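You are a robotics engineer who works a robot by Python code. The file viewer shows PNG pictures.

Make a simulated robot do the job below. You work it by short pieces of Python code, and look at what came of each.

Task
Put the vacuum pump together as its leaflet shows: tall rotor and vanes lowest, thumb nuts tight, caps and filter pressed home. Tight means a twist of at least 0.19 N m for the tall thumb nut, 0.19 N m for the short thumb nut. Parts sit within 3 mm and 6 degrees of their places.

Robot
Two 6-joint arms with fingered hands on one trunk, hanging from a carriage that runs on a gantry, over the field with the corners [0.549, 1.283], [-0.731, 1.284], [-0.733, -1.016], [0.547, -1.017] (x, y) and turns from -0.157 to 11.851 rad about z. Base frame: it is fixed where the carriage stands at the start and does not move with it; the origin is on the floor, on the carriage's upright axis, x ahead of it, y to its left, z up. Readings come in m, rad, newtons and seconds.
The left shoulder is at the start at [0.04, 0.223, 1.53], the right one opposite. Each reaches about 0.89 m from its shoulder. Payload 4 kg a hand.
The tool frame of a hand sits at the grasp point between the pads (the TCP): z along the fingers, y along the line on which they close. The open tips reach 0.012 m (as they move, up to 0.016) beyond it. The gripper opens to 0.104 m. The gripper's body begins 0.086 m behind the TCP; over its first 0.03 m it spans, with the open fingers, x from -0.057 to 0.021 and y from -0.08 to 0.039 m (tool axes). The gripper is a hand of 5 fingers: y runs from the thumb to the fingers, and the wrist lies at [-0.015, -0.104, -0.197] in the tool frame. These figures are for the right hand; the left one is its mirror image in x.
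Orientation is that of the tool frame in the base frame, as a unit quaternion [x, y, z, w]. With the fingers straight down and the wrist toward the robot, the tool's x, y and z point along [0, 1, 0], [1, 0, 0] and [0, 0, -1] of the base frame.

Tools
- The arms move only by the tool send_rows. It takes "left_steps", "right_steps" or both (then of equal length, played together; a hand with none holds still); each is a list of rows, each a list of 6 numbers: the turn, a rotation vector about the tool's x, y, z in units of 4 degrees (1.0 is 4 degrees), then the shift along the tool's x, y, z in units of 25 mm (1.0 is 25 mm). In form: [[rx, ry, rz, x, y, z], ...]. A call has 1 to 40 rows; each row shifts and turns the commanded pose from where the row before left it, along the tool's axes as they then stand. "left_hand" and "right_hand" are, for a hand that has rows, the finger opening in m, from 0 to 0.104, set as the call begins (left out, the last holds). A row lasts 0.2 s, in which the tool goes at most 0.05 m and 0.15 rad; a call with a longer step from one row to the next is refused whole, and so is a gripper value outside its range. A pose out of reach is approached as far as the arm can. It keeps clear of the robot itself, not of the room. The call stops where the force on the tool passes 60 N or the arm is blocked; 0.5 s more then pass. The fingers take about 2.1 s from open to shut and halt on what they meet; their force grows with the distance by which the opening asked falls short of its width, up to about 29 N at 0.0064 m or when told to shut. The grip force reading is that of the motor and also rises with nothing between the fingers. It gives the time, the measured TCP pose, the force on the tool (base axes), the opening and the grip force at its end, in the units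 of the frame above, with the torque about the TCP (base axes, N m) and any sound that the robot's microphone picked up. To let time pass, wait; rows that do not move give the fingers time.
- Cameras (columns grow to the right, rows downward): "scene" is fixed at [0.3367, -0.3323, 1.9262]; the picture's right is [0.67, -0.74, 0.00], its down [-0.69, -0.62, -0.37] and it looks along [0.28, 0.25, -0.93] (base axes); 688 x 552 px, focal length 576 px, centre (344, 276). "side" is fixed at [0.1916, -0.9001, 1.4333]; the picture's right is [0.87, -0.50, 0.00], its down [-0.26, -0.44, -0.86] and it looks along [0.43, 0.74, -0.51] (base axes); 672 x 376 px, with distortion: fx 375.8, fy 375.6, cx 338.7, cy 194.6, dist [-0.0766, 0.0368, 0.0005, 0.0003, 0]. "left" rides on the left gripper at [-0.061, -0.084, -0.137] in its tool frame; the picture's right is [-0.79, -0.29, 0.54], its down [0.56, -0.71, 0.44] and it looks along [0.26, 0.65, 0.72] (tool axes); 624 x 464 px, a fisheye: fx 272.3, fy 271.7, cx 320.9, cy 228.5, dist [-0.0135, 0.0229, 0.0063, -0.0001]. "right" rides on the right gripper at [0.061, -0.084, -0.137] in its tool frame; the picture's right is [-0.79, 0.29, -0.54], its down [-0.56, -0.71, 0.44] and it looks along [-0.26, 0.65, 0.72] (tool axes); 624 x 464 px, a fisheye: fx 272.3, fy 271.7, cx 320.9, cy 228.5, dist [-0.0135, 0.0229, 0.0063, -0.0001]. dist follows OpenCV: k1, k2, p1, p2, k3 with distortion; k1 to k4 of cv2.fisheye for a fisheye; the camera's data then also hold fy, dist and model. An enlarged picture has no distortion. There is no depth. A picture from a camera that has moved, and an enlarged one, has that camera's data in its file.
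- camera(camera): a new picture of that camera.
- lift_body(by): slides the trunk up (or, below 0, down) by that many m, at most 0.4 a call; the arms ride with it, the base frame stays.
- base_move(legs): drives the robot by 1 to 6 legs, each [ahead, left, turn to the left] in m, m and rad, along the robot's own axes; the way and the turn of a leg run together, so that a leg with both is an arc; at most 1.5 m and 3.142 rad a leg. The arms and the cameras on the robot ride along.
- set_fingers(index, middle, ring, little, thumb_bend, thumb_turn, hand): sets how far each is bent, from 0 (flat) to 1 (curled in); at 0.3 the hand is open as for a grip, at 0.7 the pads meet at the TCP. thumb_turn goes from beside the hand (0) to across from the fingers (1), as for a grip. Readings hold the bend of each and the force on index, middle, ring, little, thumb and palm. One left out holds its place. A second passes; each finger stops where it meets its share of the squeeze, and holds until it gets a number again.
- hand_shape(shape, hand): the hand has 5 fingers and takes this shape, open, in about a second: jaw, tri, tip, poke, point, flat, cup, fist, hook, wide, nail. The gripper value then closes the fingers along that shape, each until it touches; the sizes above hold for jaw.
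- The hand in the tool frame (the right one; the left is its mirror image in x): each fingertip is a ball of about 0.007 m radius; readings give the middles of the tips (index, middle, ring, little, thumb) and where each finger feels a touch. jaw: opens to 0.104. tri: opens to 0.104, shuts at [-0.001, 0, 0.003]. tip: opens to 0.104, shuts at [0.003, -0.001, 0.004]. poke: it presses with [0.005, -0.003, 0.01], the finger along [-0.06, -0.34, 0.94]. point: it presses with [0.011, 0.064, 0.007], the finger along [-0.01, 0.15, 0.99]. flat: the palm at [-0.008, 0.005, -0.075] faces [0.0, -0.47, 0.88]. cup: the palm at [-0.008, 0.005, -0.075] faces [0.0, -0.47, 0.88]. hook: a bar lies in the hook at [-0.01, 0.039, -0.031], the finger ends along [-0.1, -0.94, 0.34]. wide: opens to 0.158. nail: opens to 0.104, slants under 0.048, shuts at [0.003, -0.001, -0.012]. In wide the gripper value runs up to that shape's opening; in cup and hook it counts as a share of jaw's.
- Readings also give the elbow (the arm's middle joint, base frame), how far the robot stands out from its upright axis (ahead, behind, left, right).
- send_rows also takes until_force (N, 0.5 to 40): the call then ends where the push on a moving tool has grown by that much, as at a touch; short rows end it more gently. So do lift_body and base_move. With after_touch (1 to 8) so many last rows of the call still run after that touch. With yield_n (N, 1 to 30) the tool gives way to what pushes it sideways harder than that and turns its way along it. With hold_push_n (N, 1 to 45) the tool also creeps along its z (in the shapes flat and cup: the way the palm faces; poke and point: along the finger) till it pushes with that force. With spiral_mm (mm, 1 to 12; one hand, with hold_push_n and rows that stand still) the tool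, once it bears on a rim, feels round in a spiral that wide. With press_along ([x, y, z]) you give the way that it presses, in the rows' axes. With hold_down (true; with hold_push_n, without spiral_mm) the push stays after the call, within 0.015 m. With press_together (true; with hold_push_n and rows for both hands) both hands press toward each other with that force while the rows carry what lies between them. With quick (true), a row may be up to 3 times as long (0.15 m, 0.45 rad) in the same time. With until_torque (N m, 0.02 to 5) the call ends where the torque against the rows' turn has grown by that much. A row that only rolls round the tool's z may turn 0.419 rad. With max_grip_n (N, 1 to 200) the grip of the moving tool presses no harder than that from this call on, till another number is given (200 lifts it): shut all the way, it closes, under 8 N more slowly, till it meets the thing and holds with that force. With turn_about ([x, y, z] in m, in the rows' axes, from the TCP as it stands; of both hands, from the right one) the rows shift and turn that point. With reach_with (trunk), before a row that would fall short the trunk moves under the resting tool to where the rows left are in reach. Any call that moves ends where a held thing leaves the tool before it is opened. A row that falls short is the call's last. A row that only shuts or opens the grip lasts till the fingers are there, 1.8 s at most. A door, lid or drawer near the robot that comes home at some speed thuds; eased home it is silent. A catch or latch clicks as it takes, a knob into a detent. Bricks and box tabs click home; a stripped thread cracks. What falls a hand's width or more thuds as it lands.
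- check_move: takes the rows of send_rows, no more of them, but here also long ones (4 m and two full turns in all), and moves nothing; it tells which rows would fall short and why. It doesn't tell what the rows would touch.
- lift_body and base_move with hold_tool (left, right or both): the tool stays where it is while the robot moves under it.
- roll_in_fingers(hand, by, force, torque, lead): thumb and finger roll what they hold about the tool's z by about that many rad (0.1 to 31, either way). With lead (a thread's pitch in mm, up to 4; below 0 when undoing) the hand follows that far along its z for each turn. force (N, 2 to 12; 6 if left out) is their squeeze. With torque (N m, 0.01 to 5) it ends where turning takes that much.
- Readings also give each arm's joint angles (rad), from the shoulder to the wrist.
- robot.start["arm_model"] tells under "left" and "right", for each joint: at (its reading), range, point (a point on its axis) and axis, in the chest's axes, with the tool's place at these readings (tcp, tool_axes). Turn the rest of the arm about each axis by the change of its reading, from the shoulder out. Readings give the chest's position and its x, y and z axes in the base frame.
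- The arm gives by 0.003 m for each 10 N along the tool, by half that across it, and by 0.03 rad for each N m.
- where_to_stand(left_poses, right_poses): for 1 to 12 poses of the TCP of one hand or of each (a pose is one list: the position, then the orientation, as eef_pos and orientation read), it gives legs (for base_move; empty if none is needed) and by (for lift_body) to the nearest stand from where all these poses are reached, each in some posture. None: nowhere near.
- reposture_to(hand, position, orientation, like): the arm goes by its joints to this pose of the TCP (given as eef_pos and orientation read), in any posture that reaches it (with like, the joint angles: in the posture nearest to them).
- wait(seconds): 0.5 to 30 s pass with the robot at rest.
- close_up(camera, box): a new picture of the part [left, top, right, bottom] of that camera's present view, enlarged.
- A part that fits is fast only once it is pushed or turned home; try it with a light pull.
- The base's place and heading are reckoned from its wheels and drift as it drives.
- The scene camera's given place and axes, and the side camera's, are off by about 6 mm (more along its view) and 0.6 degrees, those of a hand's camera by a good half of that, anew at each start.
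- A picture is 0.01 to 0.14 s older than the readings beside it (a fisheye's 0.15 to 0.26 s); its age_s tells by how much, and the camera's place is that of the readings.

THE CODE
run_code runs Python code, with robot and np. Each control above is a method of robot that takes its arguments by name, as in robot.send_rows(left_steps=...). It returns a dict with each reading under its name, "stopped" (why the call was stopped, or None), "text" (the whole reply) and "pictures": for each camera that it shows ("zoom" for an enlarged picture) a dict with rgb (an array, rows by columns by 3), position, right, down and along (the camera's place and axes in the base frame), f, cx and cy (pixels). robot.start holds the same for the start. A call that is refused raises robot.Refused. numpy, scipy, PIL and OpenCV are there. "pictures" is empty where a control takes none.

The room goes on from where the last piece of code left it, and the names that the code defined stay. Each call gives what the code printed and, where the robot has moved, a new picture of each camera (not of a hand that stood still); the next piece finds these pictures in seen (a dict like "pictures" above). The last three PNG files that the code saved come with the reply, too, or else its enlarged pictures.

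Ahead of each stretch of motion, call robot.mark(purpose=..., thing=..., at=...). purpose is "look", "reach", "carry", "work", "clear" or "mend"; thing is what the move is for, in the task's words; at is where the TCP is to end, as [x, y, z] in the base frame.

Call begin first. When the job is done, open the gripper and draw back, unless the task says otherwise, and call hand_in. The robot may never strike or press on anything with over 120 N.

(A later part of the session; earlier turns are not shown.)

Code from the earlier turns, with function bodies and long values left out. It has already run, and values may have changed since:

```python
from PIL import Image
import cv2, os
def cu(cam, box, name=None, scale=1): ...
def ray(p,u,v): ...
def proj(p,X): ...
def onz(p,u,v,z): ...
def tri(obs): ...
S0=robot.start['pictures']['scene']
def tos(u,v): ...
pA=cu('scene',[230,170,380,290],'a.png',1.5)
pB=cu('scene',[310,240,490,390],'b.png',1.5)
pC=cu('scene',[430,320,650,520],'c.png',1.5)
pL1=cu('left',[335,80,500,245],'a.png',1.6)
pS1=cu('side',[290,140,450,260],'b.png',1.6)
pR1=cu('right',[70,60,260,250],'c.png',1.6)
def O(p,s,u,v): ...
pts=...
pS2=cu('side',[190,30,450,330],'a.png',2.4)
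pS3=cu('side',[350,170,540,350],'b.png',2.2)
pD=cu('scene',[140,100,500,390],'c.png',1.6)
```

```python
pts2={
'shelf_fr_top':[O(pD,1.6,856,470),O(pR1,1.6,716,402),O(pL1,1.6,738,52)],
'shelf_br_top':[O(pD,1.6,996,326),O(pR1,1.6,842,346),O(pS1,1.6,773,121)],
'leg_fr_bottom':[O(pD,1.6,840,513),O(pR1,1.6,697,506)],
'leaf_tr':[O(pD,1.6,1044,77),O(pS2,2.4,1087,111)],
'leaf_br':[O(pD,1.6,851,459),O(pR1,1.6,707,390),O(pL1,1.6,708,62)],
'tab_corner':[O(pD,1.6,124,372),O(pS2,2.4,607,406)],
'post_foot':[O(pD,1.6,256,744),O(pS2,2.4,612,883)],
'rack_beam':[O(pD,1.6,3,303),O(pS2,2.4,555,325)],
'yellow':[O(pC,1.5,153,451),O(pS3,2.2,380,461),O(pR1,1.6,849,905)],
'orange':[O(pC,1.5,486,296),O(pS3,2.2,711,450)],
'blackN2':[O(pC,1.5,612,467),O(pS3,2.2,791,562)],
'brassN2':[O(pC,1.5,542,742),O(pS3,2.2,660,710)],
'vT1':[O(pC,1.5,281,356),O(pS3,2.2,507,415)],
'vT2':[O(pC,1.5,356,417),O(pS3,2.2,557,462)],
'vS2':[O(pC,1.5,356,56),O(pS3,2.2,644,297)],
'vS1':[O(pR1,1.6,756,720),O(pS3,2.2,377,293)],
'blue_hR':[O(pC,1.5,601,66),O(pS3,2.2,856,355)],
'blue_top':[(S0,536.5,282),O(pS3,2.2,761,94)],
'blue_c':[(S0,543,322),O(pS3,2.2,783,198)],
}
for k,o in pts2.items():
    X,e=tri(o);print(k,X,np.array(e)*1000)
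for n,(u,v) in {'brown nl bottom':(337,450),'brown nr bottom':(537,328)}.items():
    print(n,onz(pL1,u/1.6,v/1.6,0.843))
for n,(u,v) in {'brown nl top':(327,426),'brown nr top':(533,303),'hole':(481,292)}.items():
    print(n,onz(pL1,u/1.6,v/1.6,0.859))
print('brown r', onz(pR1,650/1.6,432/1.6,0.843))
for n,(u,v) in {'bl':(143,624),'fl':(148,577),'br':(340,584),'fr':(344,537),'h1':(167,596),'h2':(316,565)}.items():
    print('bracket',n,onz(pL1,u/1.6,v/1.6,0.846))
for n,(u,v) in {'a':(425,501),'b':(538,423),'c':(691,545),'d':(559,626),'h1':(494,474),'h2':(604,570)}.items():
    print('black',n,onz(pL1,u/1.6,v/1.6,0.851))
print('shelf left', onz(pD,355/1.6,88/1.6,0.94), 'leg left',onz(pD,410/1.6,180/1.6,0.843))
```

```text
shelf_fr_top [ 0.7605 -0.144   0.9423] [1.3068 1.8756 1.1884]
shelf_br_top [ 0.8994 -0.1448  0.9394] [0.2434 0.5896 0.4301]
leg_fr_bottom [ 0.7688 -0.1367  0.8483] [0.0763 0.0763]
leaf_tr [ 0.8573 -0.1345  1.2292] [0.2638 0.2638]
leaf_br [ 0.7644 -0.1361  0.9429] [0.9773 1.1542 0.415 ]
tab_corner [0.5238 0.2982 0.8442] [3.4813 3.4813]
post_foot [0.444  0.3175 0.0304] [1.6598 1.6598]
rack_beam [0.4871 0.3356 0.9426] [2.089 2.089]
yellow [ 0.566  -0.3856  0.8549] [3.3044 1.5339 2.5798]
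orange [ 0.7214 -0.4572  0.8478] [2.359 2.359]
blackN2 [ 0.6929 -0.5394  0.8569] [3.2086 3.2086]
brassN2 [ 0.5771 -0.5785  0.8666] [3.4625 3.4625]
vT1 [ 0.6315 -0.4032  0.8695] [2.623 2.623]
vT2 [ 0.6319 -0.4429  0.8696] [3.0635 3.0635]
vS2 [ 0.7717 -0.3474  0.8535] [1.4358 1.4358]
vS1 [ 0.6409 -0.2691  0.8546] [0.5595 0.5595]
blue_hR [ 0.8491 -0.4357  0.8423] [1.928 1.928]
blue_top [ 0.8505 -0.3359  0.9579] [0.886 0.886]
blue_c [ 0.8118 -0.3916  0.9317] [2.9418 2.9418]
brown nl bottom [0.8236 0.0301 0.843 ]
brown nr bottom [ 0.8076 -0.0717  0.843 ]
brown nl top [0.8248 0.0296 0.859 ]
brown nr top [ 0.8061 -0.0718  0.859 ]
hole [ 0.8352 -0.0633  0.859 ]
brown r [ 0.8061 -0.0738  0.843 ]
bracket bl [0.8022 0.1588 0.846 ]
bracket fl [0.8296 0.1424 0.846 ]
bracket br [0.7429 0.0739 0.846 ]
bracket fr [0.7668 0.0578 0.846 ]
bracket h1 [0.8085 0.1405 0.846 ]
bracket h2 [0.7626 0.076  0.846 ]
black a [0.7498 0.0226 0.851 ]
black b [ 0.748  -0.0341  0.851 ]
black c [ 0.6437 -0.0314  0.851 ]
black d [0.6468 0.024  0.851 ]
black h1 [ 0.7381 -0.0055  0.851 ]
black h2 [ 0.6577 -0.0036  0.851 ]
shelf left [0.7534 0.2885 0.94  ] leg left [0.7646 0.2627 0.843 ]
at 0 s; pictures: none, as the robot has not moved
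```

```python
from scipy.spatial.transform import Rotation as Rot, Slerp
from scipy.optimize import least_squares
AM=robot.start['arm_model']
def fk(h,q,chest):
    m=AM[h];R=np.eye(3);t=np.zeros(3);P=[]
    for i in range(7):
        a=np.array(m['axis'][i]);p=np.array(m['point'][i])
        P.append(R@p+t+chest)
        if i==2: continue
        Ri=Rot.from_rotvec(a/np.linalg.norm(a)*(q[i]-m['at'][i])).as_matrix()
        t=t+R@(p-Ri@p);R=R@Ri
    return R@np.array(m['tcp'])+t+chest, R@np.array(m['tool_axes']).T, np.array(P)
IDX=[0,1,3,4,5,6]
def ik(h,pos,R,chest,q0):
    rg=np.array(AM[h]['range'])[IDX]
    def f(x):
        q=np.zeros(7);q[IDX]=x
        p,Rr,_=fk(h,q,chest)
        return np.r_[p-pos,0.2*Rot.from_matrix(Rr@R.T).as_rotvec()]
    x0=np.clip(np.array(q0)[IDX],rg[:,0]+1e-3,rg[:,1]-1e-3)
    s=least_squares(f,x0,bounds=(rg[:,0],rg[:,1]))
    q=np.zeros(7);q[IDX]=s.x
    return q,np.linalg.norm(s.fun)
R0=np.array([[0,1,0],[1,0,0],[0,0,-1.]]).T
def RH(head,tilt=0,roll=0):
    # head: heading of tool y (deg); tilt>0: tool z leans forward; roll about heading axis
    return Rot.from_euler('z',head,degrees=True).as_matrix()@Rot.from_euler('y',-tilt,degrees=True).as_matrix()@Rot.from_euler('x',roll,degrees=True).as_matrix()@R0
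def allik(h,pos,R,chest,n=12):
    rg=np.array(AM[h]['range']);out=[]
    rs=np.random.RandomState(0)
    for k in range(n):
        q0=AM[h]['at'] if k==0 else rg[:,0]+rs.rand(7)*(rg[:,1]-rg[:,0])
        q,e=ik(h,np.array(pos),R,chest,q0)
        if e<1e-3 and not any(np.abs(q-o).max()<0.05 for o in out): out.append(q)
    return out
LP={'place':([.656,-.163,.96],RH(0)),'placeHi':([.656,-.163,1.06],RH(0)),'grey':([.654,.192,.858],RH(-40)),'brass':([.588,.055,.85],RH(-6)),'black':([.697,-.005,.85],RH(-90)),'black2':([.697,-.005,.85],RH(90)),'under':([.745,.02,.855],RH(-25,10))}
RP={'place':([.656,-.163,.95],RH(0)),'placeHi':([.656,-.163,1.1],RH(0)),'rotT':([.798,-.184,.855],RH(0)),'rotT90':([.798,-.184,.855],RH(90)),'rotS':([.563,-.204,.85],RH(20)),'vT':([.632,-.44,.865],RH(0)),'blue':([.85,-.336,.91],RH(0)),'brassN2':([.577,-.578,.86],RH(0))}
for ch in ([0.15,-0.15,1.45],[0.2,-0.15,1.53]):
    ch=np.array(ch);print('chest',ch)
    for h,PP in (('left',LP),('right',RP)):
        for k,(p,R) in PP.items():
            for q in allik(h,p,R,ch,8) or [None]:
                print(h,k,None if q is None else (np.round(q[IDX],2),np.round(fk(h,q,ch)[2][3],3),np.round(fk(h,q,ch)[2][5],3)))
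```

```text
chest [ 0.15 -0.15  1.45]
left place None
left placeHi None
left grey (array([ 0.24,  0.44,  0.9 , -2.  ,  0.93,  1.81]), array([0.293, 0.221, 1.155]), array([0.584, 0.271, 1.055]))
left grey (array([ 0.21,  0.32,  1.28,  0.82, -1.07, -0.94]), array([0.287, 0.18 , 1.136]), array([0.584, 0.271, 1.055]))
left brass (array([-0.11,  0.19,  1.55, -2.86,  0.8 ,  2.99]), array([0.182, 0.137, 1.111]), array([0.486, 0.081, 1.047]))
left brass (array([-0.11, -0.15,  1.6 , -0.06, -0.85, -0.15]), array([0.181, 0.022, 1.109]), array([0.486, 0.081, 1.047]))
left black (array([ 0.72, -0.04,  0.52,  0.65, -1.29, -1.75]), array([0.441, 0.061, 1.212]), array([0.712, 0.099, 1.047]))
left black2 None
left under (array([ 0.35,  0.11,  0.82, -2.28,  0.55,  2.1 ]), array([0.335, 0.11 , 1.139]), array([0.627, 0.092, 1.031]))
left under (array([ 0.33, -0.07,  1.09,  0.39, -0.7 , -0.65]), array([0.329, 0.048, 1.135]), array([0.627, 0.092, 1.031]))
right place None
right placeHi None
right rotT None
right rotT90 None
right rotS None
right vT (array([ 0.  ,  0.05,  1.53,  0.05, -0.88, -0.  ]), array([ 0.22 , -0.39 ,  1.106]), array([ 0.528, -0.455,  1.062]))
right blue (array([ 0.82, -0.13,  0.37, -0.24, -0.56,  0.23]), array([ 0.46 , -0.329,  1.239]), array([ 0.746, -0.351,  1.107]))
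right brassN2 (array([-0.15,  0.43,  1.55,  0.44, -0.76, -0.01]), array([ 0.173, -0.516,  1.136]), array([ 0.473, -0.593,  1.057]))
right brassN2 (array([-0.13,  0.65,  1.29, -2.24,  0.59,  2.83]), array([ 0.184, -0.582,  1.175]), array([ 0.472, -0.593,  1.057]))
chest [ 0.2  -0.15  1.53]
left place None
left placeHi None
left grey (array([ 0.19,  0.38,  0.67, -1.83,  0.79,  1.5 ]), array([0.331, 0.202, 1.223]), array([0.584, 0.271, 1.055]))
left grey (array([ 0.15,  0.29,  1.1 ,  0.91, -0.9 , -1.13]), array([0.319, 0.173, 1.209]), array([0.584, 0.271, 1.055]))
left brass (array([-0.18,  0.16,  1.33, -2.8 ,  0.52,  2.87]), array([0.209, 0.126, 1.19 ]), array([0.486, 0.081, 1.047]))
left brass (array([-0.18, -0.13,  1.39, -0.04, -0.57, -0.14]), array([0.208, 0.029, 1.189]), array([0.486, 0.081, 1.047]))
left black None
left black2 None
left under (array([ 0.31,  0.05,  0.53, -1.75,  0.37,  1.48]), array([0.375, 0.09 , 1.212]), array([0.627, 0.092, 1.031]))
left under (array([ 0.28, -0.06,  0.91,  0.58, -0.5 , -0.85]), array([0.363, 0.053, 1.208]), array([0.627, 0.092, 1.031]))
right place None
right placeHi None
right rotT None
right rotT90 None
right rotS None
right vT (array([-0.08,  0.04,  1.34,  0.06, -0.62, -0.02]), array([ 0.243, -0.388,  1.185]), array([ 0.528, -0.455,  1.062]))
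right vT (array([-0.07,  0.31,  1.23, -2.68,  0.54,  2.94]), array([ 0.246, -0.477,  1.201]), array([ 0.527, -0.455,  1.062]))
right blue None
right brassN2 (array([-0.19,  0.37,  1.35,  0.49, -0.53, -0.16]), array([ 0.209, -0.496,  1.209]), array([ 0.473, -0.593,  1.057]))
right brassN2 (array([-0.17,  0.52,  1.03, -1.94,  0.38,  2.36]), array([ 0.219, -0.545,  1.231]), array([ 0.472, -0.593,  1.057]))
at 0 s; pictures: none, as the robot has not moved
```

```python
from PIL import ImageDraw
CAMS0=robot.start['pictures']
print({k:{kk:vv for kk,vv in v.items() if kk!='rgb'} for k,v in CAMS0.items()})
def projraw(p,X):
    X=np.atleast_2d(np.asarray(X,float))-p['position']
    c=np.stack([X@p['right'],X@p['down'],X@p['along']],-1)
    if 'dist' in p and p.get('dist') is not None:
        d=np.array(p['dist'],float);fy=p.get('fy',p['f'])
        if len(d)==4:
            r=np.hypot(c[:,0],c[:,1]);th=np.arctan2(r,c[:,2])
            td=th*(1+d[0]*th**2+d[1]*th**4+d[2]*th**6+d[3]*th**8)
            return np.stack([p['cx']+p['f']*td*c[:,0]/r,p['cy']+fy*td*c[:,1]/r],-1)
        x=c[:,0]/c[:,2];y=c[:,1]/c[:,2];r2=x*x+y*y;k=1+d[0]*r2+d[1]*r2*r2+d[4]*r2**3
        return np.stack([p['cx']+p['f']*(x*k+2*d[2]*x*y+d[3]*(r2+2*x*x)),p['cy']+fy*(y*k+d[2]*(r2+2*y*y)+2*d[3]*x*y)],-1)
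    return np.stack([p['cx']+p['f']*c[:,0]/c[:,2],p['cy']+p['f']*c[:,1]/c[:,2]],-1)
def zoomat(cam,X,zf=6,ref=None):
    p=ref or CAMS0[cam]
    u,v=projraw(p,X)[0];H,W=p['rgb'].shape[:2]
    if cam in('left','right'): w=h=W/zf
    else: w,h=W/zf,H/zf
    x0=np.clip(u-w/2,0,W-w);y0=np.clip(v-h/2,0,H-h)
    return cu(cam,[float(x0),float(y0),float(x0+w),float(y0+h)])
def ortho(p,c,half,n=500,grid=0.01,gain=1.0):
    t=(np.arange(n)-(n-1)/2)/(n/2)*half
    X=np.stack([c[0]-t[:,None]+0*t[None,:],c[1]-t[None,:]+0*t[:,None],np.full((n,n),c[2])],-1)
    uv=projraw(p,X.reshape(-1,3)).reshape(n,n,2).astype(np.float32)
    im=cv2.remap(p['rgb'],uv[...,0]-0.5,uv[...,1]-0.5,cv2.INTER_CUBIC)
    if gain!=1: im=(255*(im/255.)**(1/gain)).astype(np.uint8)
    im=Image.fromarray(im);d=ImageDraw.Draw(im)
    if grid:
        for g in np.arange(np.ceil((c[0]-half)/grid),(c[0]+half)/grid)*grid:
            r=(c[0]-g)/half*n/2+(n-1)/2;d.line([0,r,8,r],fill='yellow');d.text((10,r-5),'%.3f'%g,fill='yellow')
        for g in np.arange(np.ceil((c[1]-half)/grid),(c[1]+half)/grid)*grid:
            r=(c[1]-g)/half*n/2+(n-1)/2;d.line([r,0,r,8],fill='yellow');d.text((r-15,10),'%.3f'%g,fill='yellow')
    return im
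def sheet(ims,name,cols=3):
    ims=[Image.fromarray(i) if isinstance(i,np.ndarray) else i for i in ims]
    w=max(i.width for i in ims);h=max(i.height for i in ims)
    S=Image.new('RGB',(w*min(cols,len(ims)),h*((len(ims)+cols-1)//cols)))
    for k,i in enumerate(ims): S.paste(i,((k%cols)*w,(k//cols)*h))
    S.save(name)
ims=[]
for c in ([.798,-.184,.866],[.563,-.204,.859],[.656,-.163,.991],[.632,-.422,.868],[.641,-.269,.857],[.772,-.347,.857]):
    p=zoomat('scene',c);ims.append(ortho(p,c,0.03,480,gain=1.4))
sheet(ims,'a.png')
```

```text
{'scene': {'position': array([ 0.3367, -0.3323,  1.9262]), 'right': array([ 0.6699, -0.7424,  0.    ]), 'down': array([-0.6884, -0.6212, -0.3744]), 'along': array([ 0.278 ,  0.2509, -0.9272]), 'f': 575.5, 'cx': 344.0, 'cy': 276.0, 'age_s': 0.049}, 'right': {'position': array([ 0.3501, -0.4009,  1.3053]), 'right': array([ 0.2901, -0.7879,  0.5432]), 'down': array([-0.7057, -0.5595, -0.4347]), 'along': array([ 0.6464, -0.2572, -0.7183]), 'f': 272.3, 'cx': 320.9, 'cy': 228.5, 'fy': 271.7, 'dist': array([-0.0135,  0.0229,  0.0063, -0.0001]), 'model': 'fisheye', 'age_s': 0.193}, 'left': {'position': array([0.3186, 0.1613, 1.3011]), 'right': array([-0.2897, -0.7884, -0.5426]), 'down': array([-0.7052,  0.5592, -0.4359]), 'along': array([ 0.6471,  0.2564, -0.7179]), 'f': 272.3, 'cx': 320.9, 'cy': 228.5, 'fy': 271.7, 'dist': array([-0.0135,  0.0229,  0.0063, -0.0001]), 'model': 'fisheye', 'age_s': 0.23}, 'side': {'position': array([ 0.1916, -0.9001,  1.4333]), 'right': array([ 0.8657, -0.5006,  0.    ]), 'down': array([-0.2564, -0.4434, -0.8588]), 'along': array([ 0.4299,  0.7435, -0.5122]), 'f': 375.8, 'cx': 338.7, 'cy': 194.6, 'fy': 375.6, 'dist': array([-0.0766,  0.0368,  0.0005,  0.0003,  0.    ]), 'model': 'radial', 'age_s': 0.099}}
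at 0 s; pictures: a.png
```

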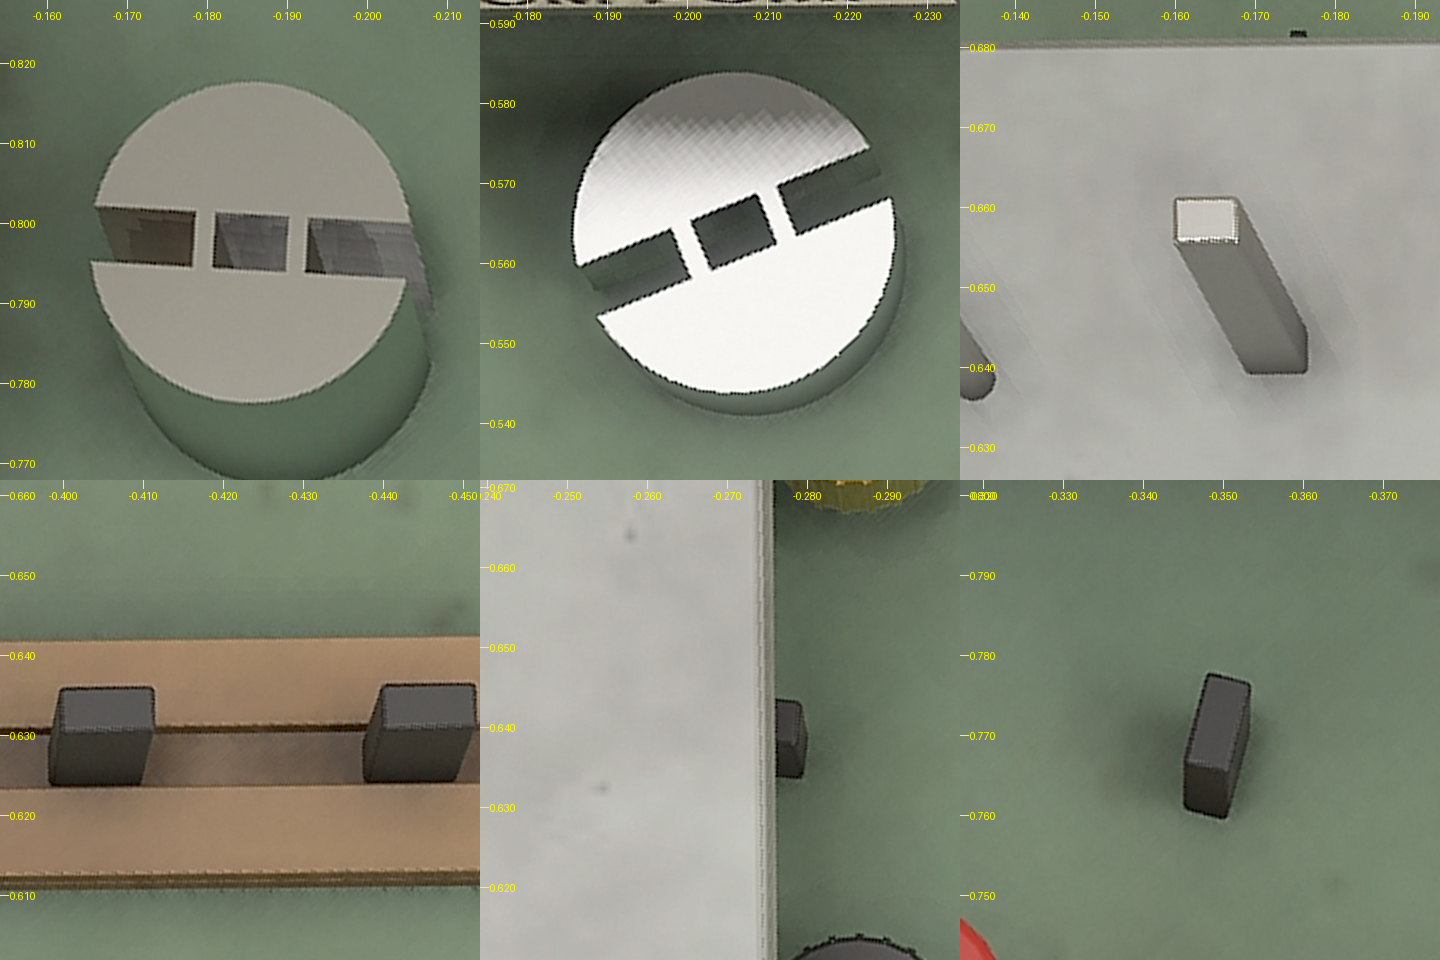

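```python
def margin(h,q):
    rg=np.array(AM[h]['range']);return np.minimum(q-rg[:,0],rg[:,1]-q)[IDX]
QA={'left':np.array([0.1,0,0,1.2,-0.05,-0.8,-0.1]),'right':np.array([0.1,0,0,1.2,0.05,-0.8,0.1])}
QB={'left':np.array([0.1,0.2,0,1.2,-2.6,0.8,2.6]),'right':np.array([0.1,0.2,0,1.2,2.6,0.8,-2.6])}
for cx in (0.05,0.1,0.15,0.2):
  for cz in (1.4,1.53,1.6):
    row=[]
    for cy in (-0.16,-0.1,-0.05,0.0):
        ch=np.array([cx,cy,cz]);s=''
        for p in ([.656,-.15,.96],[.656,-.15,1.06]):
            q,e=ik('right',np.array(p),RH(0),ch,QA['right'])
            s+=('(%.2f %.2f %.2f %.2f)'%(q[1],q[3],q[4],q[5]) if e<1e-3 else '(--)')
        row.append(s)
    print(cx,cz,row)
print(robot.where_to_stand(right_poses=[[.798,-.184,.86,.707,.707,0,0],[.656,-.163,.96,.707,.707,0,0],[.656,-.163,1.06,.707,.707,0,0],[.632,-.44,.87,.707,.707,0,0]])['text'])
print(robot.where_to_stand(right_poses=[[.656,-.163,.96,.707,.707,0,0],[.656,-.163,1.06,.707,.707,0,0]],left_poses=[[.656,-.163,.96,.707,.707,0,0],[.656,-.163,1.06,.707,.707,0,0]])['text'])
```

```text
0.05 1.4 ['(--)(--)', '(--)(--)', '(-0.40 1.36 -0.43 -1.13)(--)', '(-0.29 1.43 -0.31 -1.18)(-0.34 1.60 -0.34 -1.45)']
0.05 1.53 ['(--)(--)', '(-0.38 0.80 -0.62 -0.68)(--)', '(-0.31 0.92 -0.46 -0.72)(-0.38 1.28 -0.43 -1.05)', '(-0.22 1.00 -0.32 -0.76)(-0.28 1.35 -0.30 -1.09)']
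0.05 1.6 ['(--)(--)', '(--)(--)', '(-0.25 0.36 -0.74 -0.37)(-0.33 1.05 -0.44 -0.83)', '(-0.19 0.52 -0.45 -0.43)(-0.24 1.12 -0.30 -0.87)']
0.1 1.4 ['(--)(--)', '(--)(--)', '(--)(--)', '(-0.34 1.63 -0.34 -1.23)(--)']
0.1 1.53 ['(--)(--)', '(--)(--)', '(-0.35 1.17 -0.46 -0.79)(--)', '(-0.26 1.24 -0.32 -0.83)(-0.32 1.56 -0.33 -1.14)']
0.1 1.6 ['(-0.40 0.40 -1.14 -0.44)(--)', '(-0.35 0.67 -0.79 -0.49)(--)', '(-0.29 0.80 -0.56 -0.53)(-0.38 1.28 -0.45 -0.88)', '(-0.21 0.90 -0.38 -0.57)(-0.28 1.35 -0.31 -0.93)']
0.15 1.4 ['(--)(--)', '(--)(--)', '(--)(--)', '(--)(--)']
0.15 1.53 ['(--)(--)', '(--)(--)', '(-0.40 1.36 -0.47 -0.81)(--)', '(-0.29 1.43 -0.32 -0.86)(-0.38 1.73 -0.35 -1.16)']
0.15 1.6 ['(--)(--)', '(-0.40 0.94 -0.73 -0.54)(--)', '(-0.33 1.05 -0.53 -0.58)(--)', '(-0.24 1.13 -0.36 -0.62)(-0.32 1.54 -0.33 -0.96)']
0.2 1.4 ['(--)(--)', '(--)(--)', '(--)(--)', '(--)(--)']
0.2 1.53 ['(--)(--)', '(--)(--)', '(--)(--)', '(-0.33 1.59 -0.33 -0.87)(--)']
0.2 1.6 ['(--)(--)', '(--)(--)', '(-0.36 1.24 -0.52 -0.60)(--)', '(-0.27 1.31 -0.35 -0.64)(-0.37 1.69 -0.33 -0.96)']
legs: [[0.225, 0.075, 0.0]]
by: -0.2
legs: None
by: None
at 0 s; pictures: scene, side
```

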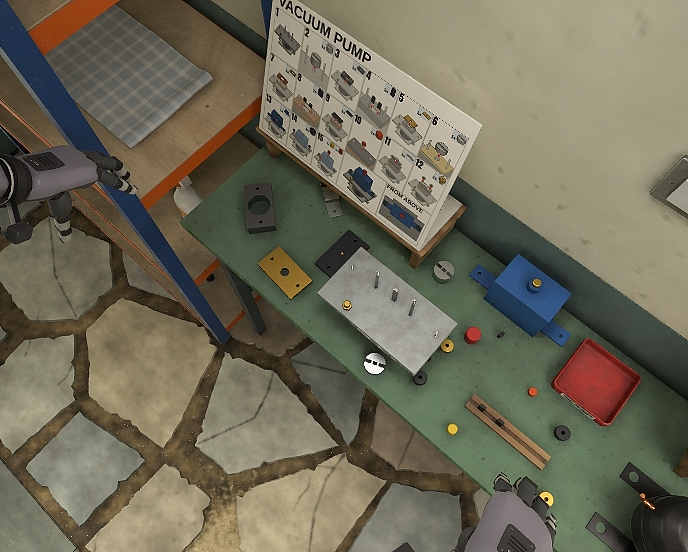

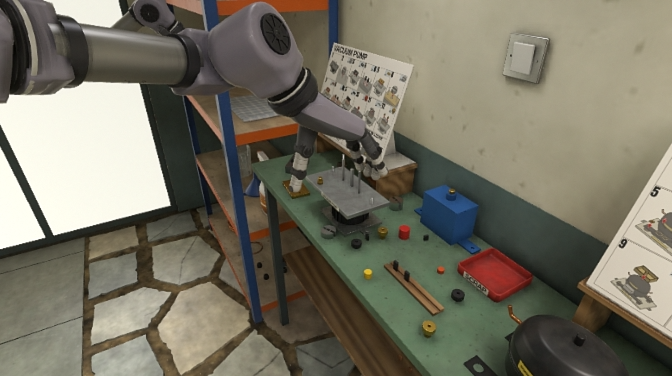

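```python
pH1=cu('scene',[0,125,160,260],'a.png',1.5)
pH2=cu('side',[170,0,400,205],'b.png',2.0)
pH3=cu('side',[60,0,230,100],'c.png',1.6)
```

```text
at 0 s; pictures: a.png, b.png, c.png
```

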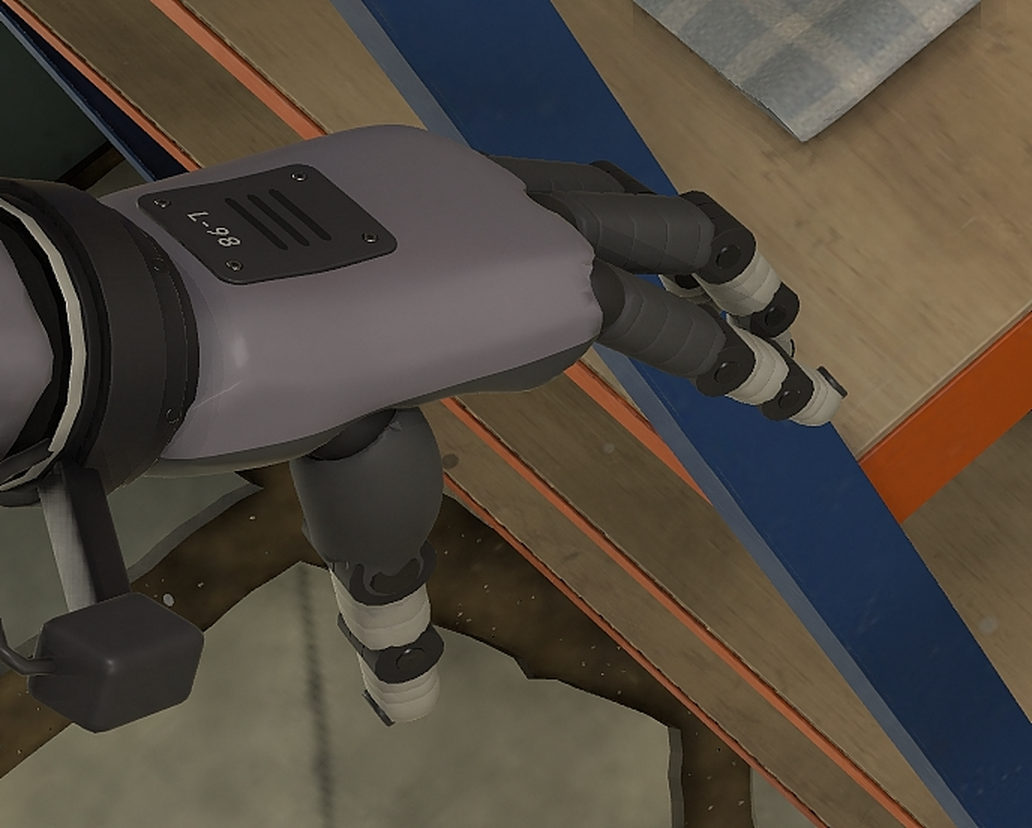

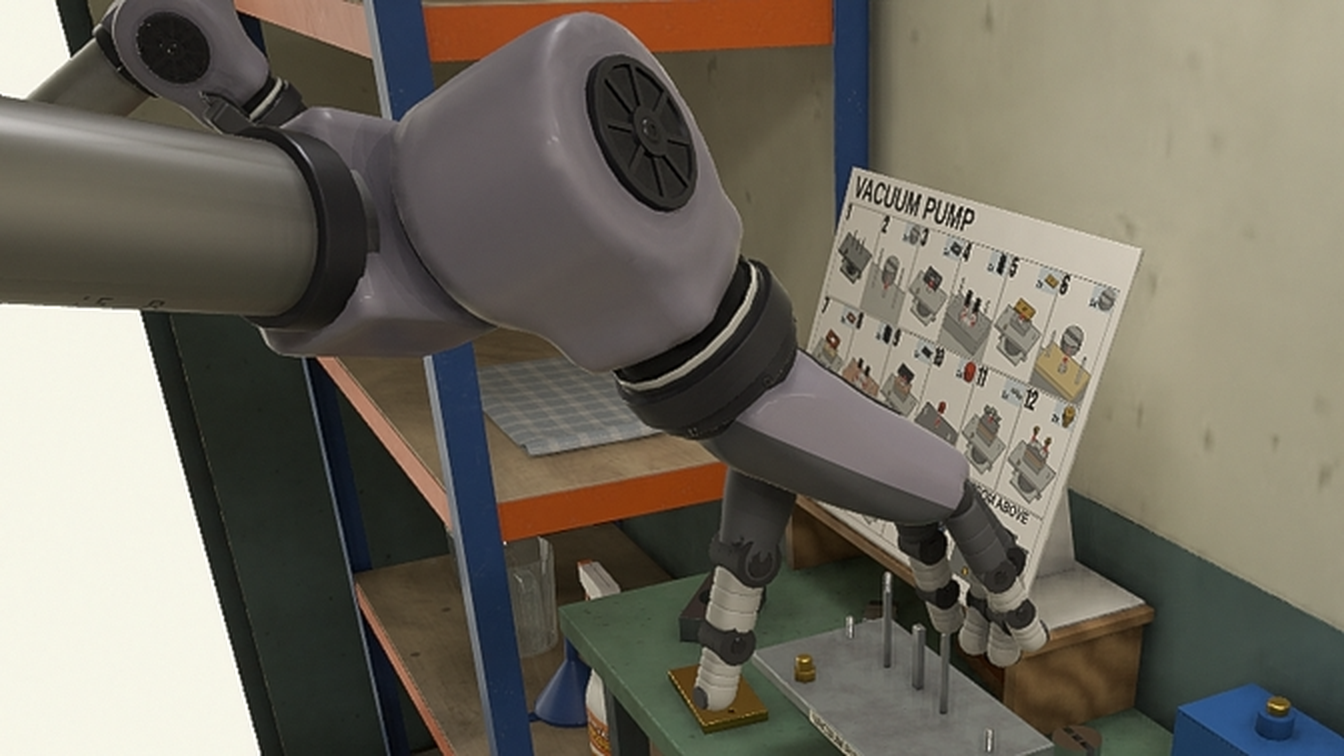

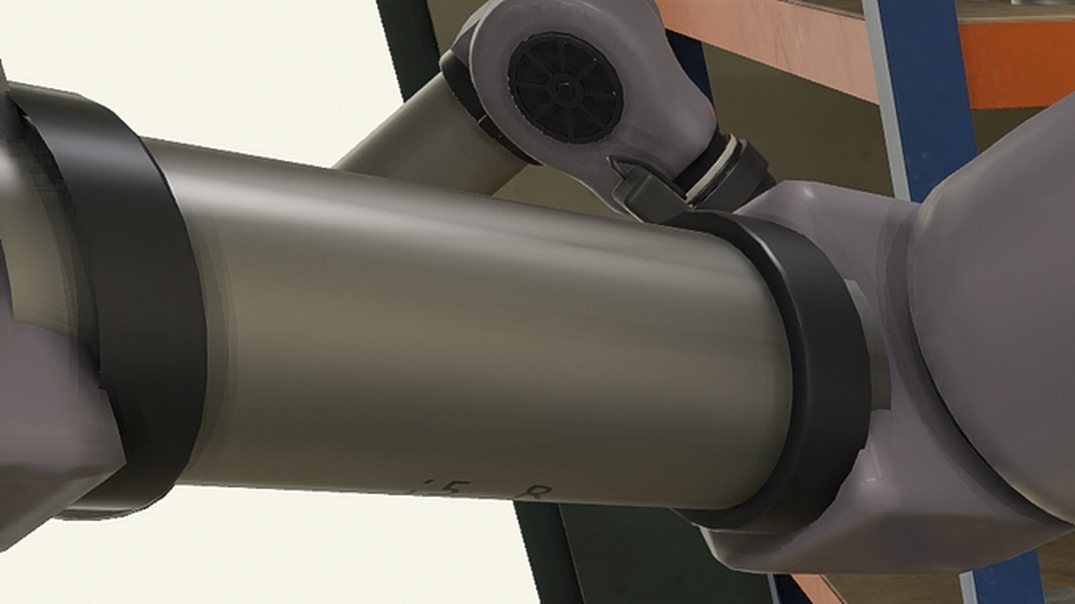

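```python
ST=robot.start
def pose(r,h='right'): return np.array(r[h+'_eef_pos'],float),Rot.from_quat(r[h+'_orientation']).as_matrix()
def camtool(p,r,h):
    t,R=pose(r,h);M=np.diag([-1,1,1.]) if h=='left' else np.eye(3)
    q=dict(p);q['position']=M@R.T@(p['position']-t)
    for k in('right','down','along'):q[k]=M@R.T@p[k]
    return q
a=camtool(pH1,ST,'left');b=camtool(pH2,ST,'right')
for n,(u1,v1,u2,v2) in {'iPIP':(728,365,925,545),'iDIP':(790,393,937,595),'itip':(818,400,945,613),'tMCP':(385,570,745,555),'tIP':(400,650,727,640),'ttip':(405,695,715,688),'lPIP':(612,180,1003,570)}.items():
    print(n,tri([O(a,1.5,u1,v1),O(b,2,u2,v2)]))
Wc=np.array([-.015,-.104,-.197]);ax=np.array([0,.6,.8])
def chain(P,r,n=4):
    out=[]
    for i in range(len(P)-1):
        for s in np.linspace(0,1,n): out.append(np.r_[np.array(P[i])*(1-s)+np.array(P[i+1])*s,r[i]*(1-s)+r[i+1]*s])
    return out
BODY=[np.r_[Wc+[dx,0,0],0.052] for dx in(-.015,.015)]+[np.r_[Wc+ax*.045,.045]]
for an in np.arange(0,6.28,.52):
    for s in(.07,.088): BODY.append(np.r_[Wc+ax*s+.027*(np.cos(an)*np.array([1,0,0])+np.sin(an)*np.array([0,.8,-.6])),.01])
for x0,x1,y1,z1 in((0.0,.008,.018,-.078),(-.015,-.012,.022,-.078),(-.025,-.028,.02,-.079),(-.035,-.045,.014,-.083)):
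    BODY+=chain([[x0,-.04,-.113],[x1,y1,z1]],[.018,.014],6)
BODY+=chain([[.061,-.084,-.137],[.066,-.097,-.151]],[.014,.018],2)+chain([[.06,-.09,-.15],[.02,-.065,-.14]],[.008,.008],4)
BODY=np.array(BODY)
def drawsph(p,S,sc):
    im=cv2.resize(p['rgb'],None,fx=sc,fy=sc,interpolation=cv2.INTER_CUBIC)
    for s in S:
        uv=proj(p,s[:3])*sc;z=(s[:3]-p['position'])@p['along']
        cv2.circle(im,(int(uv[0]),int(uv[1])),int(s[3]*p['f']/z*sc),(255,255,0),1)
    return im
Image.fromarray(drawsph(a,BODY,1.5)).save('a.png');Image.fromarray(drawsph(b,BODY,2)).save('b.png')
```

```text
iPIP (array([ 0.0144,  0.0422, -0.0321]), [0.0026822957932782347, 0.002682295793278198])
iDIP (array([ 0.014,  0.05 , -0.007]), [0.0016415940473091994, 0.0016415940473092406])
itip (array([0.0138, 0.0546, 0.0028]), [0.0014190764467774313, 0.0014190764467774321])
tMCP (array([ 0.0103, -0.0458, -0.0485]), [0.003888536584534263, 0.003888536584534237])
tIP (array([ 0.0058, -0.0566, -0.0161]), [0.0029560456620019537, 0.002956045662001988])
ttip (array([ 0.0031, -0.0637,  0.0025]), [0.00234803933863024, 0.00234803933863023])
lPIP (array([-0.0372,  0.0514, -0.0407]), [0.0016677974780077306, 0.0016677974780076681])
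at 0 s; pictures: a.png, b.png
```

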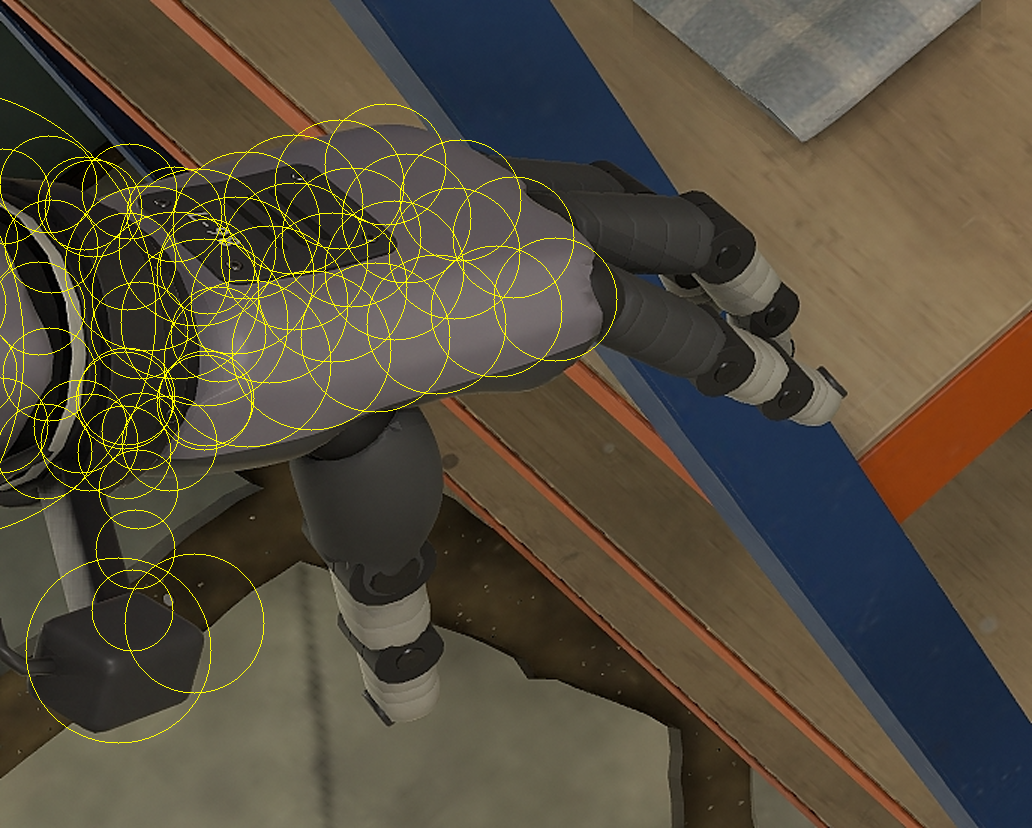

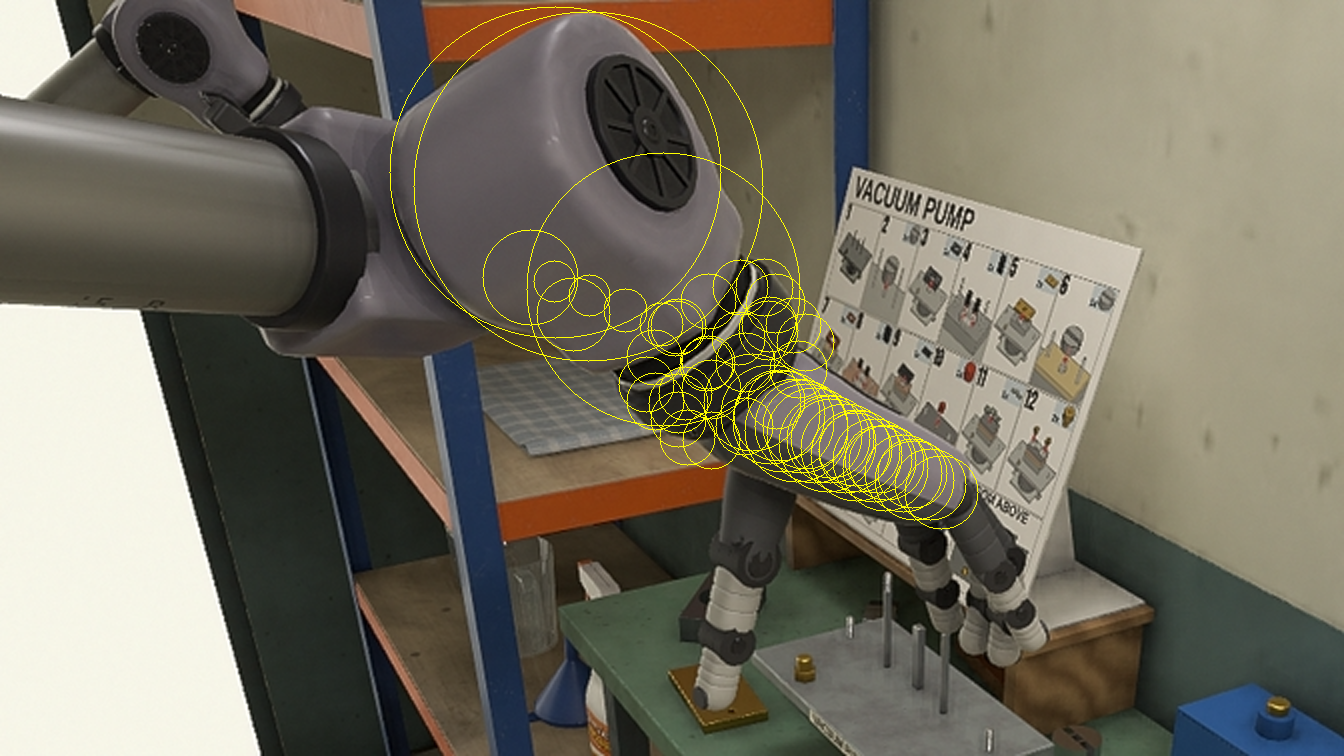

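```python
ZT=0.843
def sd_box(P,c,h,R=None):
    d=P-c
    if R is not None: d=d@R
    q=np.abs(d)-h
    return np.linalg.norm(np.maximum(q,0),axis=1)+np.minimum(q.max(1),0)
def sd_cyl(P,c,r,z0,z1):
    q=np.stack([np.hypot(P[:,0]-c[0],P[:,1]-c[1])-r,np.abs(P[:,2]-(z0+z1)/2)-(z1-z0)/2],1)
    return np.linalg.norm(np.maximum(q,0),axis=1)+np.minimum(q.max(1),0)
def Rz(d): return Rot.from_euler('z',d,degrees=True).as_matrix()
def BX(x0,x1,y0,y1,z0,z1): return lambda P: sd_box(P,np.array([x0+x1,y0+y1,z0+z1])/2,np.array([x1-x0,y1-y0,z1-z0])/2)
def OB(c,h,yaw): return lambda P: sd_box(P,np.array(c),np.array(h),Rz(yaw))
def CY(x,y,r,z0,z1): return lambda P: sd_cyl(P,(x,y),r,z0,z1)
Rl=Rot.from_euler('y',18,degrees=True).as_matrix()
ENV={'table':BX(.524,.91,-1.4,.298,.81,ZT),'wall':BX(.905,1.2,-2,2,0,3),'plate':BX(.577,.70,-.277,-.049,.929,.939),
'motor':CY(.656,-.163,.046,ZT,.93),'foot':BX(.605,.707,-.232,-.094,ZT,.85),'tabs':BX(.645,.667,-.255,-.07,ZT,.85),
'studL':CY(.656,-.123,.003,.93,1.019),'studR':CY(.656,-.203,.003,.93,1.019),'shaft':BX(.653,.659,-.167,-.159,.93,.99),
'sL':CY(.656,-.0645,.003,.93,.956),'sR':CY(.656,-.2615,.003,.93,.956),'inlet':CY(.592,-.109,.009,.93,.96),
'shelf':BX(.756,.905,-.147,.29,.927,.942),'legR':BX(.763,.905,-.14,-.121,ZT,.93),'legL':BX(.763,.905,.26,.282,ZT,.93),
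'leaflet':lambda P: sd_box(P,np.array([.8105,.07,1.086])+Rl@[.03,0,0],np.array([.03,.207,.151]),Rl),
'post':BX(.44,.488,.325,.372,0,2),'rack1':BX(.44,.905,.33,1.3,.895,.945),'rack2':BX(.44,.905,.33,1.3,1.28,1.38),'rack0':BX(.44,.905,.33,1.3,0,.8),
'housing':BX(.812,.889,-.393,-.28,ZT,.936),'neck':CY(.85,-.336,.012,.9,.96),'flangeH':BX(.833,.867,-.452,-.222,ZT,.848),
'tray':BX(.765,.895,-.6,-.47,ZT,.866),'rail':BX(.615,.645,-.565,-.383,ZT,.852),
'rotT':CY(.798,-.185,.02,ZT,.867),'rotS':CY(.563,-.205,.02,ZT,.859),'brassN1':CY(.679,-.284,.012,ZT,.866),'blackN1':CY(.5995,-.284,.012,ZT,.859),
'red':CY(.731,-.307,.013,ZT,.868),'yellow':CY(.566,-.386,.009,ZT,.856),'orange':CY(.721,-.457,.008,ZT,.851),'blackN2':CY(.693,-.539,.012,ZT,.859),'brassN2':CY(.577,-.5785,.012,ZT,.866),
'vT1':OB([.632,-.404,.857],[.003,.006,.012],0),'vT2':OB([.632,-.444,.857],[.003,.006,.012],0),'vS1':OB([.641,-.271,.851],[.003,.006,.008],0),'vS2':OB([.772,-.348,.851],[.006,.003,.008],-12),
'grey':OB([.654,.192,.855],[.028,.052,.012],-40),'brass':OB([.588,.055,.846],[.028,.052,.003],-6),'black':OB([.697,-.005,.847],[.052,.028,.004],0),
'bracket':OB([.786,.108,.85],[.015,.052,.007],-35),'brown':OB([.843,-.026,.851],[.028,.052,.008],-10),'compressor':CY(.73,-.82,.15,ZT,1.0)}
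MCP=np.array([[.012,.022,-.072],[-.01,.026,-.076],[-.028,.022,-.078],[-.046,.014,-.082]])
JOPEN=np.array([[0.011,0.058,0.003],[-0.01,0.059,0.004],[-0.031,0.059,0],[-0.055,0.055,-0.018],[0,-0.06,0.002]])
JSHUT=np.array([[0.006,0.007,0.004],[-0.01,0.007,0.004],[-0.026,0.008,0],[-0.045,0.009,-0.012],[0,-0.008,0.003]])
def tips_w(w): s=w/0.104; return JSHUT*(1-s)+JOPEN*s
def fingers(tips):
    out=[];lab=[]
    for i,L in enumerate((.086,.092,.09,.079)):
        m=MCP[i];t=np.array(tips[i]);d=t-m;l=np.linalg.norm(d);u=d/l
        n=np.cross(u,[1,0,0]);n/=np.linalg.norm(n)
        b=np.sqrt(max(L*L-l*l,0))/2*.85
        c=chain([m,m+d*.48+n*b,m+d*.8+n*b*.65,t],[.0105,.0095,.008,.007],5);out+=c;lab+=['imrl'[i]]*len(c)
    m=np.array([.003,-.03,-.095]);t=np.array(tips[4]);d=t-m;l=np.linalg.norm(d);u=d/l;n=-np.cross(u,[1,0,0]);b=np.sqrt(max(.105**2-l*l,0))/2*.6
    c=chain([m,m+d*.47+n*b,m+d*.79+n*b*.7,t],[.015,.012,.009,.007],5);out+=c;lab+=['t']*len(c)
    return np.array(out),lab
def clear(pos,R,tips,skip=(),q=None,chest=None,top=4,extra=None):
    F,lab=fingers(tips);S=np.vstack([BODY,F]);lab=['wrist']*3+['flange']*26+['palm']*24+['cam']*(len(BODY)-53)+lab
    if extra is not None: S=np.vstack([S,extra]);lab=lab+['held']*len(extra)
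    P=S[:,:3]@R.T+pos;r=S[:,3]
    if q is not None:
        J=fk('right',q,chest)[2];A=np.array(chain([J[1],J[3],J[4],J[5]],[.06,.06,.045,.04],6))
        a6=np.cross(J[4]-J[3],J[6]-J[5])
        P=np.vstack([P,A[:,:3]]);r=np.r_[r,A[:,3]+.01];lab=lab+['arm']*len(A)
    res=[]
    for k,f in ENV.items():
        if k in skip: continue
        d=f(P)-r;i=d.argmin();res.append((round(float(d[i])*1000,1),k,lab[i]))
    return sorted(res)[:top]
CH=np.array([.21,.07,1.42])
for hd in (0,15,25):
  for tl in (0,10):
    for rl in (0,10,20):
        R=RH(hd,tl,rl);p=np.array([.798,-.185,.86]);q,e=ik('right',p,R,CH,QA['right'])
        print(hd,tl,rl,np.round(q[IDX],2),e<1e-3,clear(p,R,tips_w(.056),('rotT',),q,CH,3))
```

```text
0 0 0 [ 0.32 -0.03  1.2  -0.04 -0.87  0.02] True [(-8.8, 'studR', 'arm'), (6.0, 'table', 'm'), (7.6, 'flangeH', 'r')]
0 0 10 [ 0.32  0.04  1.22  0.23 -0.9  -0.02] True [(-11.5, 'studR', 'arm'), (4.2, 'flangeH', 'r'), (4.3, 'table', 'm')]
0 0 20 [ 0.33  0.12  1.2   0.5  -0.9  -0.07] True [(0.2, 'table', 'r'), (2.2, 'flangeH', 'l'), (3.9, 'studR', 'arm')]
0 10 0 [ 0.22 -0.03  1.27 -0.04 -0.67  0.02] True [(-32.6, 'studR', 'arm'), (-2.6, 'shaft', 'wrist'), (-0.4, 'studL', 'cam')]
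0 10 10 [ 0.23  0.04  1.29  0.27 -0.7  -0.08] True [(-32.0, 'studR', 'wrist'), (1.4, 'table', 't'), (5.0, 'plate', 'flange')]
0 10 20 [ 0.24  0.12  1.27  0.59 -0.72 -0.17] True [(-4.8, 'studR', 'wrist'), (0.6, 'plate', 'flange'), (1.5, 'table', 't')]
15 0 0 [ 0.34  0.03  1.21  0.23 -0.93 -0.34] True [(-8.6, 'studR', 'arm'), (6.0, 'table', 'm'), (9.7, 'shelf', 'i')]
15 0 10 [ 0.38  0.1   1.16  0.47 -0.98 -0.36] True [(4.3, 'table', 'm'), (5.9, 'studR', 'arm'), (11.3, 'flangeH', 'l')]
15 0 20 [ 0.43  0.17  1.06  0.72 -1.02 -0.41] True [(0.2, 'table', 'r'), (2.1, 'flangeH', 'l'), (9.0, 'housing', 'palm')]
15 10 0 [ 0.25  0.05  1.29  0.34 -0.76 -0.4 ] True [(-28.0, 'studR', 'wrist'), (-10.2, 'shaft', 'cam'), (1.3, 'table', 't')]
15 10 10 [ 0.29  0.13  1.25  0.62 -0.83 -0.46] True [(0.8, 'studR', 'wrist'), (1.3, 'shaft', 'cam'), (1.4, 'table', 't')]
15 10 20 [ 0.34  0.2   1.15  0.89 -0.88 -0.54] True [(-1.1, 'studR', 'cam'), (1.5, 'table', 't'), (8.0, 'flangeH', 'l')]
25 0 0 [ 0.37  0.06  1.19  0.38 -0.99 -0.56] True [(-0.7, 'studR', 'arm'), (5.9, 'shelf', 'i'), (6.0, 'table', 'm')]
25 0 10 [ 0.44  0.13  1.09  0.6  -1.05 -0.58] True [(4.3, 'table', 'm'), (11.7, 'flangeH', 'l'), (12.2, 'studR', 'arm')]
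25 0 20 [ 0.53  0.18  0.92  0.82 -1.1  -0.63] True [(0.2, 'table', 'r'), (2.8, 'flangeH', 'l'), (6.7, 'housing', 'palm')]
25 10 0 [ 0.28  0.1   1.27  0.56 -0.84 -0.65] True [(-8.2, 'shaft', 'cam'), (-7.9, 'studR', 'wrist'), (1.3, 'table', 't')]
25 10 10 [ 0.35  0.17  1.17  0.79 -0.92 -0.69] True [(-7.1, 'studR', 'cam'), (1.4, 'table', 't'), (14.1, 'legR', 'i')]
25 10 20 [ 0.44  0.23  1.    1.02 -1.   -0.77] True [(1.5, 'table', 't'), (5.0, 'housing', 'palm'), (8.4, 'flangeH', 'l')]
at 0 s; pictures: none, as the robot has not moved
```

```python
def armsph(h,q,chest):
    J=fk(h,q,chest)[2];m=AM[h];R=np.eye(3);A=[]
    for i in range(7):
        a=np.array(m['axis'][i]);A.append(R@a)
        if i!=2: R=R@Rot.from_rotvec(a/np.linalg.norm(a)*(q[i]-m['at'][i])).as_matrix()
    E=J[4]+A[4]*((J[5]-J[4])@A[4]);off=(J[5]-E)/np.linalg.norm(J[5]-E)
    S=chain([J[1],J[3],J[4]],[.065,.06,.05],6)+chain([J[4],E-A[4]*.05],[.037,.037],6)+chain([E-A[4]*.03,E,E+off*.02],[.044,.045,.045],2)+chain([J[5]-off*.015,J[5]+off*.012],[.05,.048],2)
    return np.array(S)
BODY=BODY[2:]
def clear(pos,R,tips,skip=(),q=None,chest=None,top=4,extra=None,skipf=()):
    F,lab=fingers(tips);S=np.vstack([BODY,F]);nf=len(BODY);lab=['wrist']+['flange']*26+['palm']*24+['cam']*(len(BODY)-51)+lab
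    if extra is not None: S=np.vstack([S,extra]);lab=lab+['held']*len(extra)
    P=S[:,:3]@R.T+pos;r=S[:,3]
    if q is not None:
        A=armsph('right',q,chest);P=np.vstack([P,A[:,:3]]);r=np.r_[r,A[:,3]];lab=lab+['arm']*len(A)
    res=[]
    for k,f in ENV.items():
        if k in skip: continue
        d=f(P)-r;i=d.argmin();res.append((round(float(d[i])*1000,1),k,lab[i]))
    return sorted(res)[:top]
ps=cu('side',[0,0,400,224])
A=np.vstack([armsph(h,np.array(ST[h+'_joint angles']),np.array(ST['chest position'])) for h in('left','right')])
A=A[(A[:,:3]-ps['position'])@ps['along']>.15]
Image.fromarray(drawsph(ps,A,1.8)).save('a.png')
out=[]
for hd in (0,10,20,30,40):
  for tl in (-15,-10,-5,0):
    for rl in (0,5,10,15):
        R=RH(hd,tl,rl);p=np.array([.798,-.185,.862]);q,e=ik('right',p,R,CH,QA['right'])
        if e<1e-3: out.append((clear(p,R,tips_w(.056),('rotT','table','flangeH'),q,CH,3),hd,tl,rl))
for o in sorted(out,reverse=True)[:14]:print(o)
```

```text
([(22.3, 'housing', 'palm'), (27.9, 'shelf', 'i'), (28.8, 'legR', 'i')], 0, -10, 10)
([(22.1, 'leaflet', 'cam'), (22.3, 'housing', 'palm'), (28.2, 'shelf', 'i')], 0, -15, 10)
([(21.8, 'shelf', 'i'), (28.5, 'legR', 'i'), (29.0, 'housing', 'palm')], 0, -10, 5)
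([(21.8, 'shelf', 'i'), (22.6, 'legR', 'i'), (25.4, 'housing', 'palm')], 10, -5, 10)
([(21.3, 'shelf', 'i'), (22.5, 'legR', 'i'), (26.5, 'housing', 'palm')], 10, -10, 10)
([(21.2, 'shelf', 'i'), (21.8, 'leaflet', 'arm'), (22.4, 'legR', 'i')], 10, -15, 10)
([(21.0, 'studR', 'arm'), (22.3, 'housing', 'palm'), (27.5, 'shelf', 'i')], 0, -5, 10)
([(20.7, 'studL', 'arm'), (20.7, 'studR', 'arm'), (21.8, 'shelf', 'i')], 0, -5, 5)
([(19.1, 'housing', 'palm'), (23.1, 'legR', 'i'), (26.7, 'shelf', 'i')], 10, -15, 15)
([(18.1, 'housing', 'palm'), (23.0, 'legR', 'i'), (26.8, 'shelf', 'i')], 10, -10, 15)
([(17.1, 'housing', 'palm'), (22.9, 'legR', 'i'), (26.8, 'shelf', 'i')], 10, -5, 15)
([(16.8, 'legR', 'i'), (18.3, 'housing', 'palm'), (20.7, 'shelf', 'i')], 20, -5, 15)
([(16.7, 'housing', 'palm'), (17.2, 'legR', 'i'), (21.2, 'shelf', 'i')], 20, 0, 15)
([(16.5, 'legR', 'i'), (20.2, 'shelf', 'i'), (20.9, 'housing', 'palm')], 20, -10, 15)
at 0 s; pictures: a.png
```

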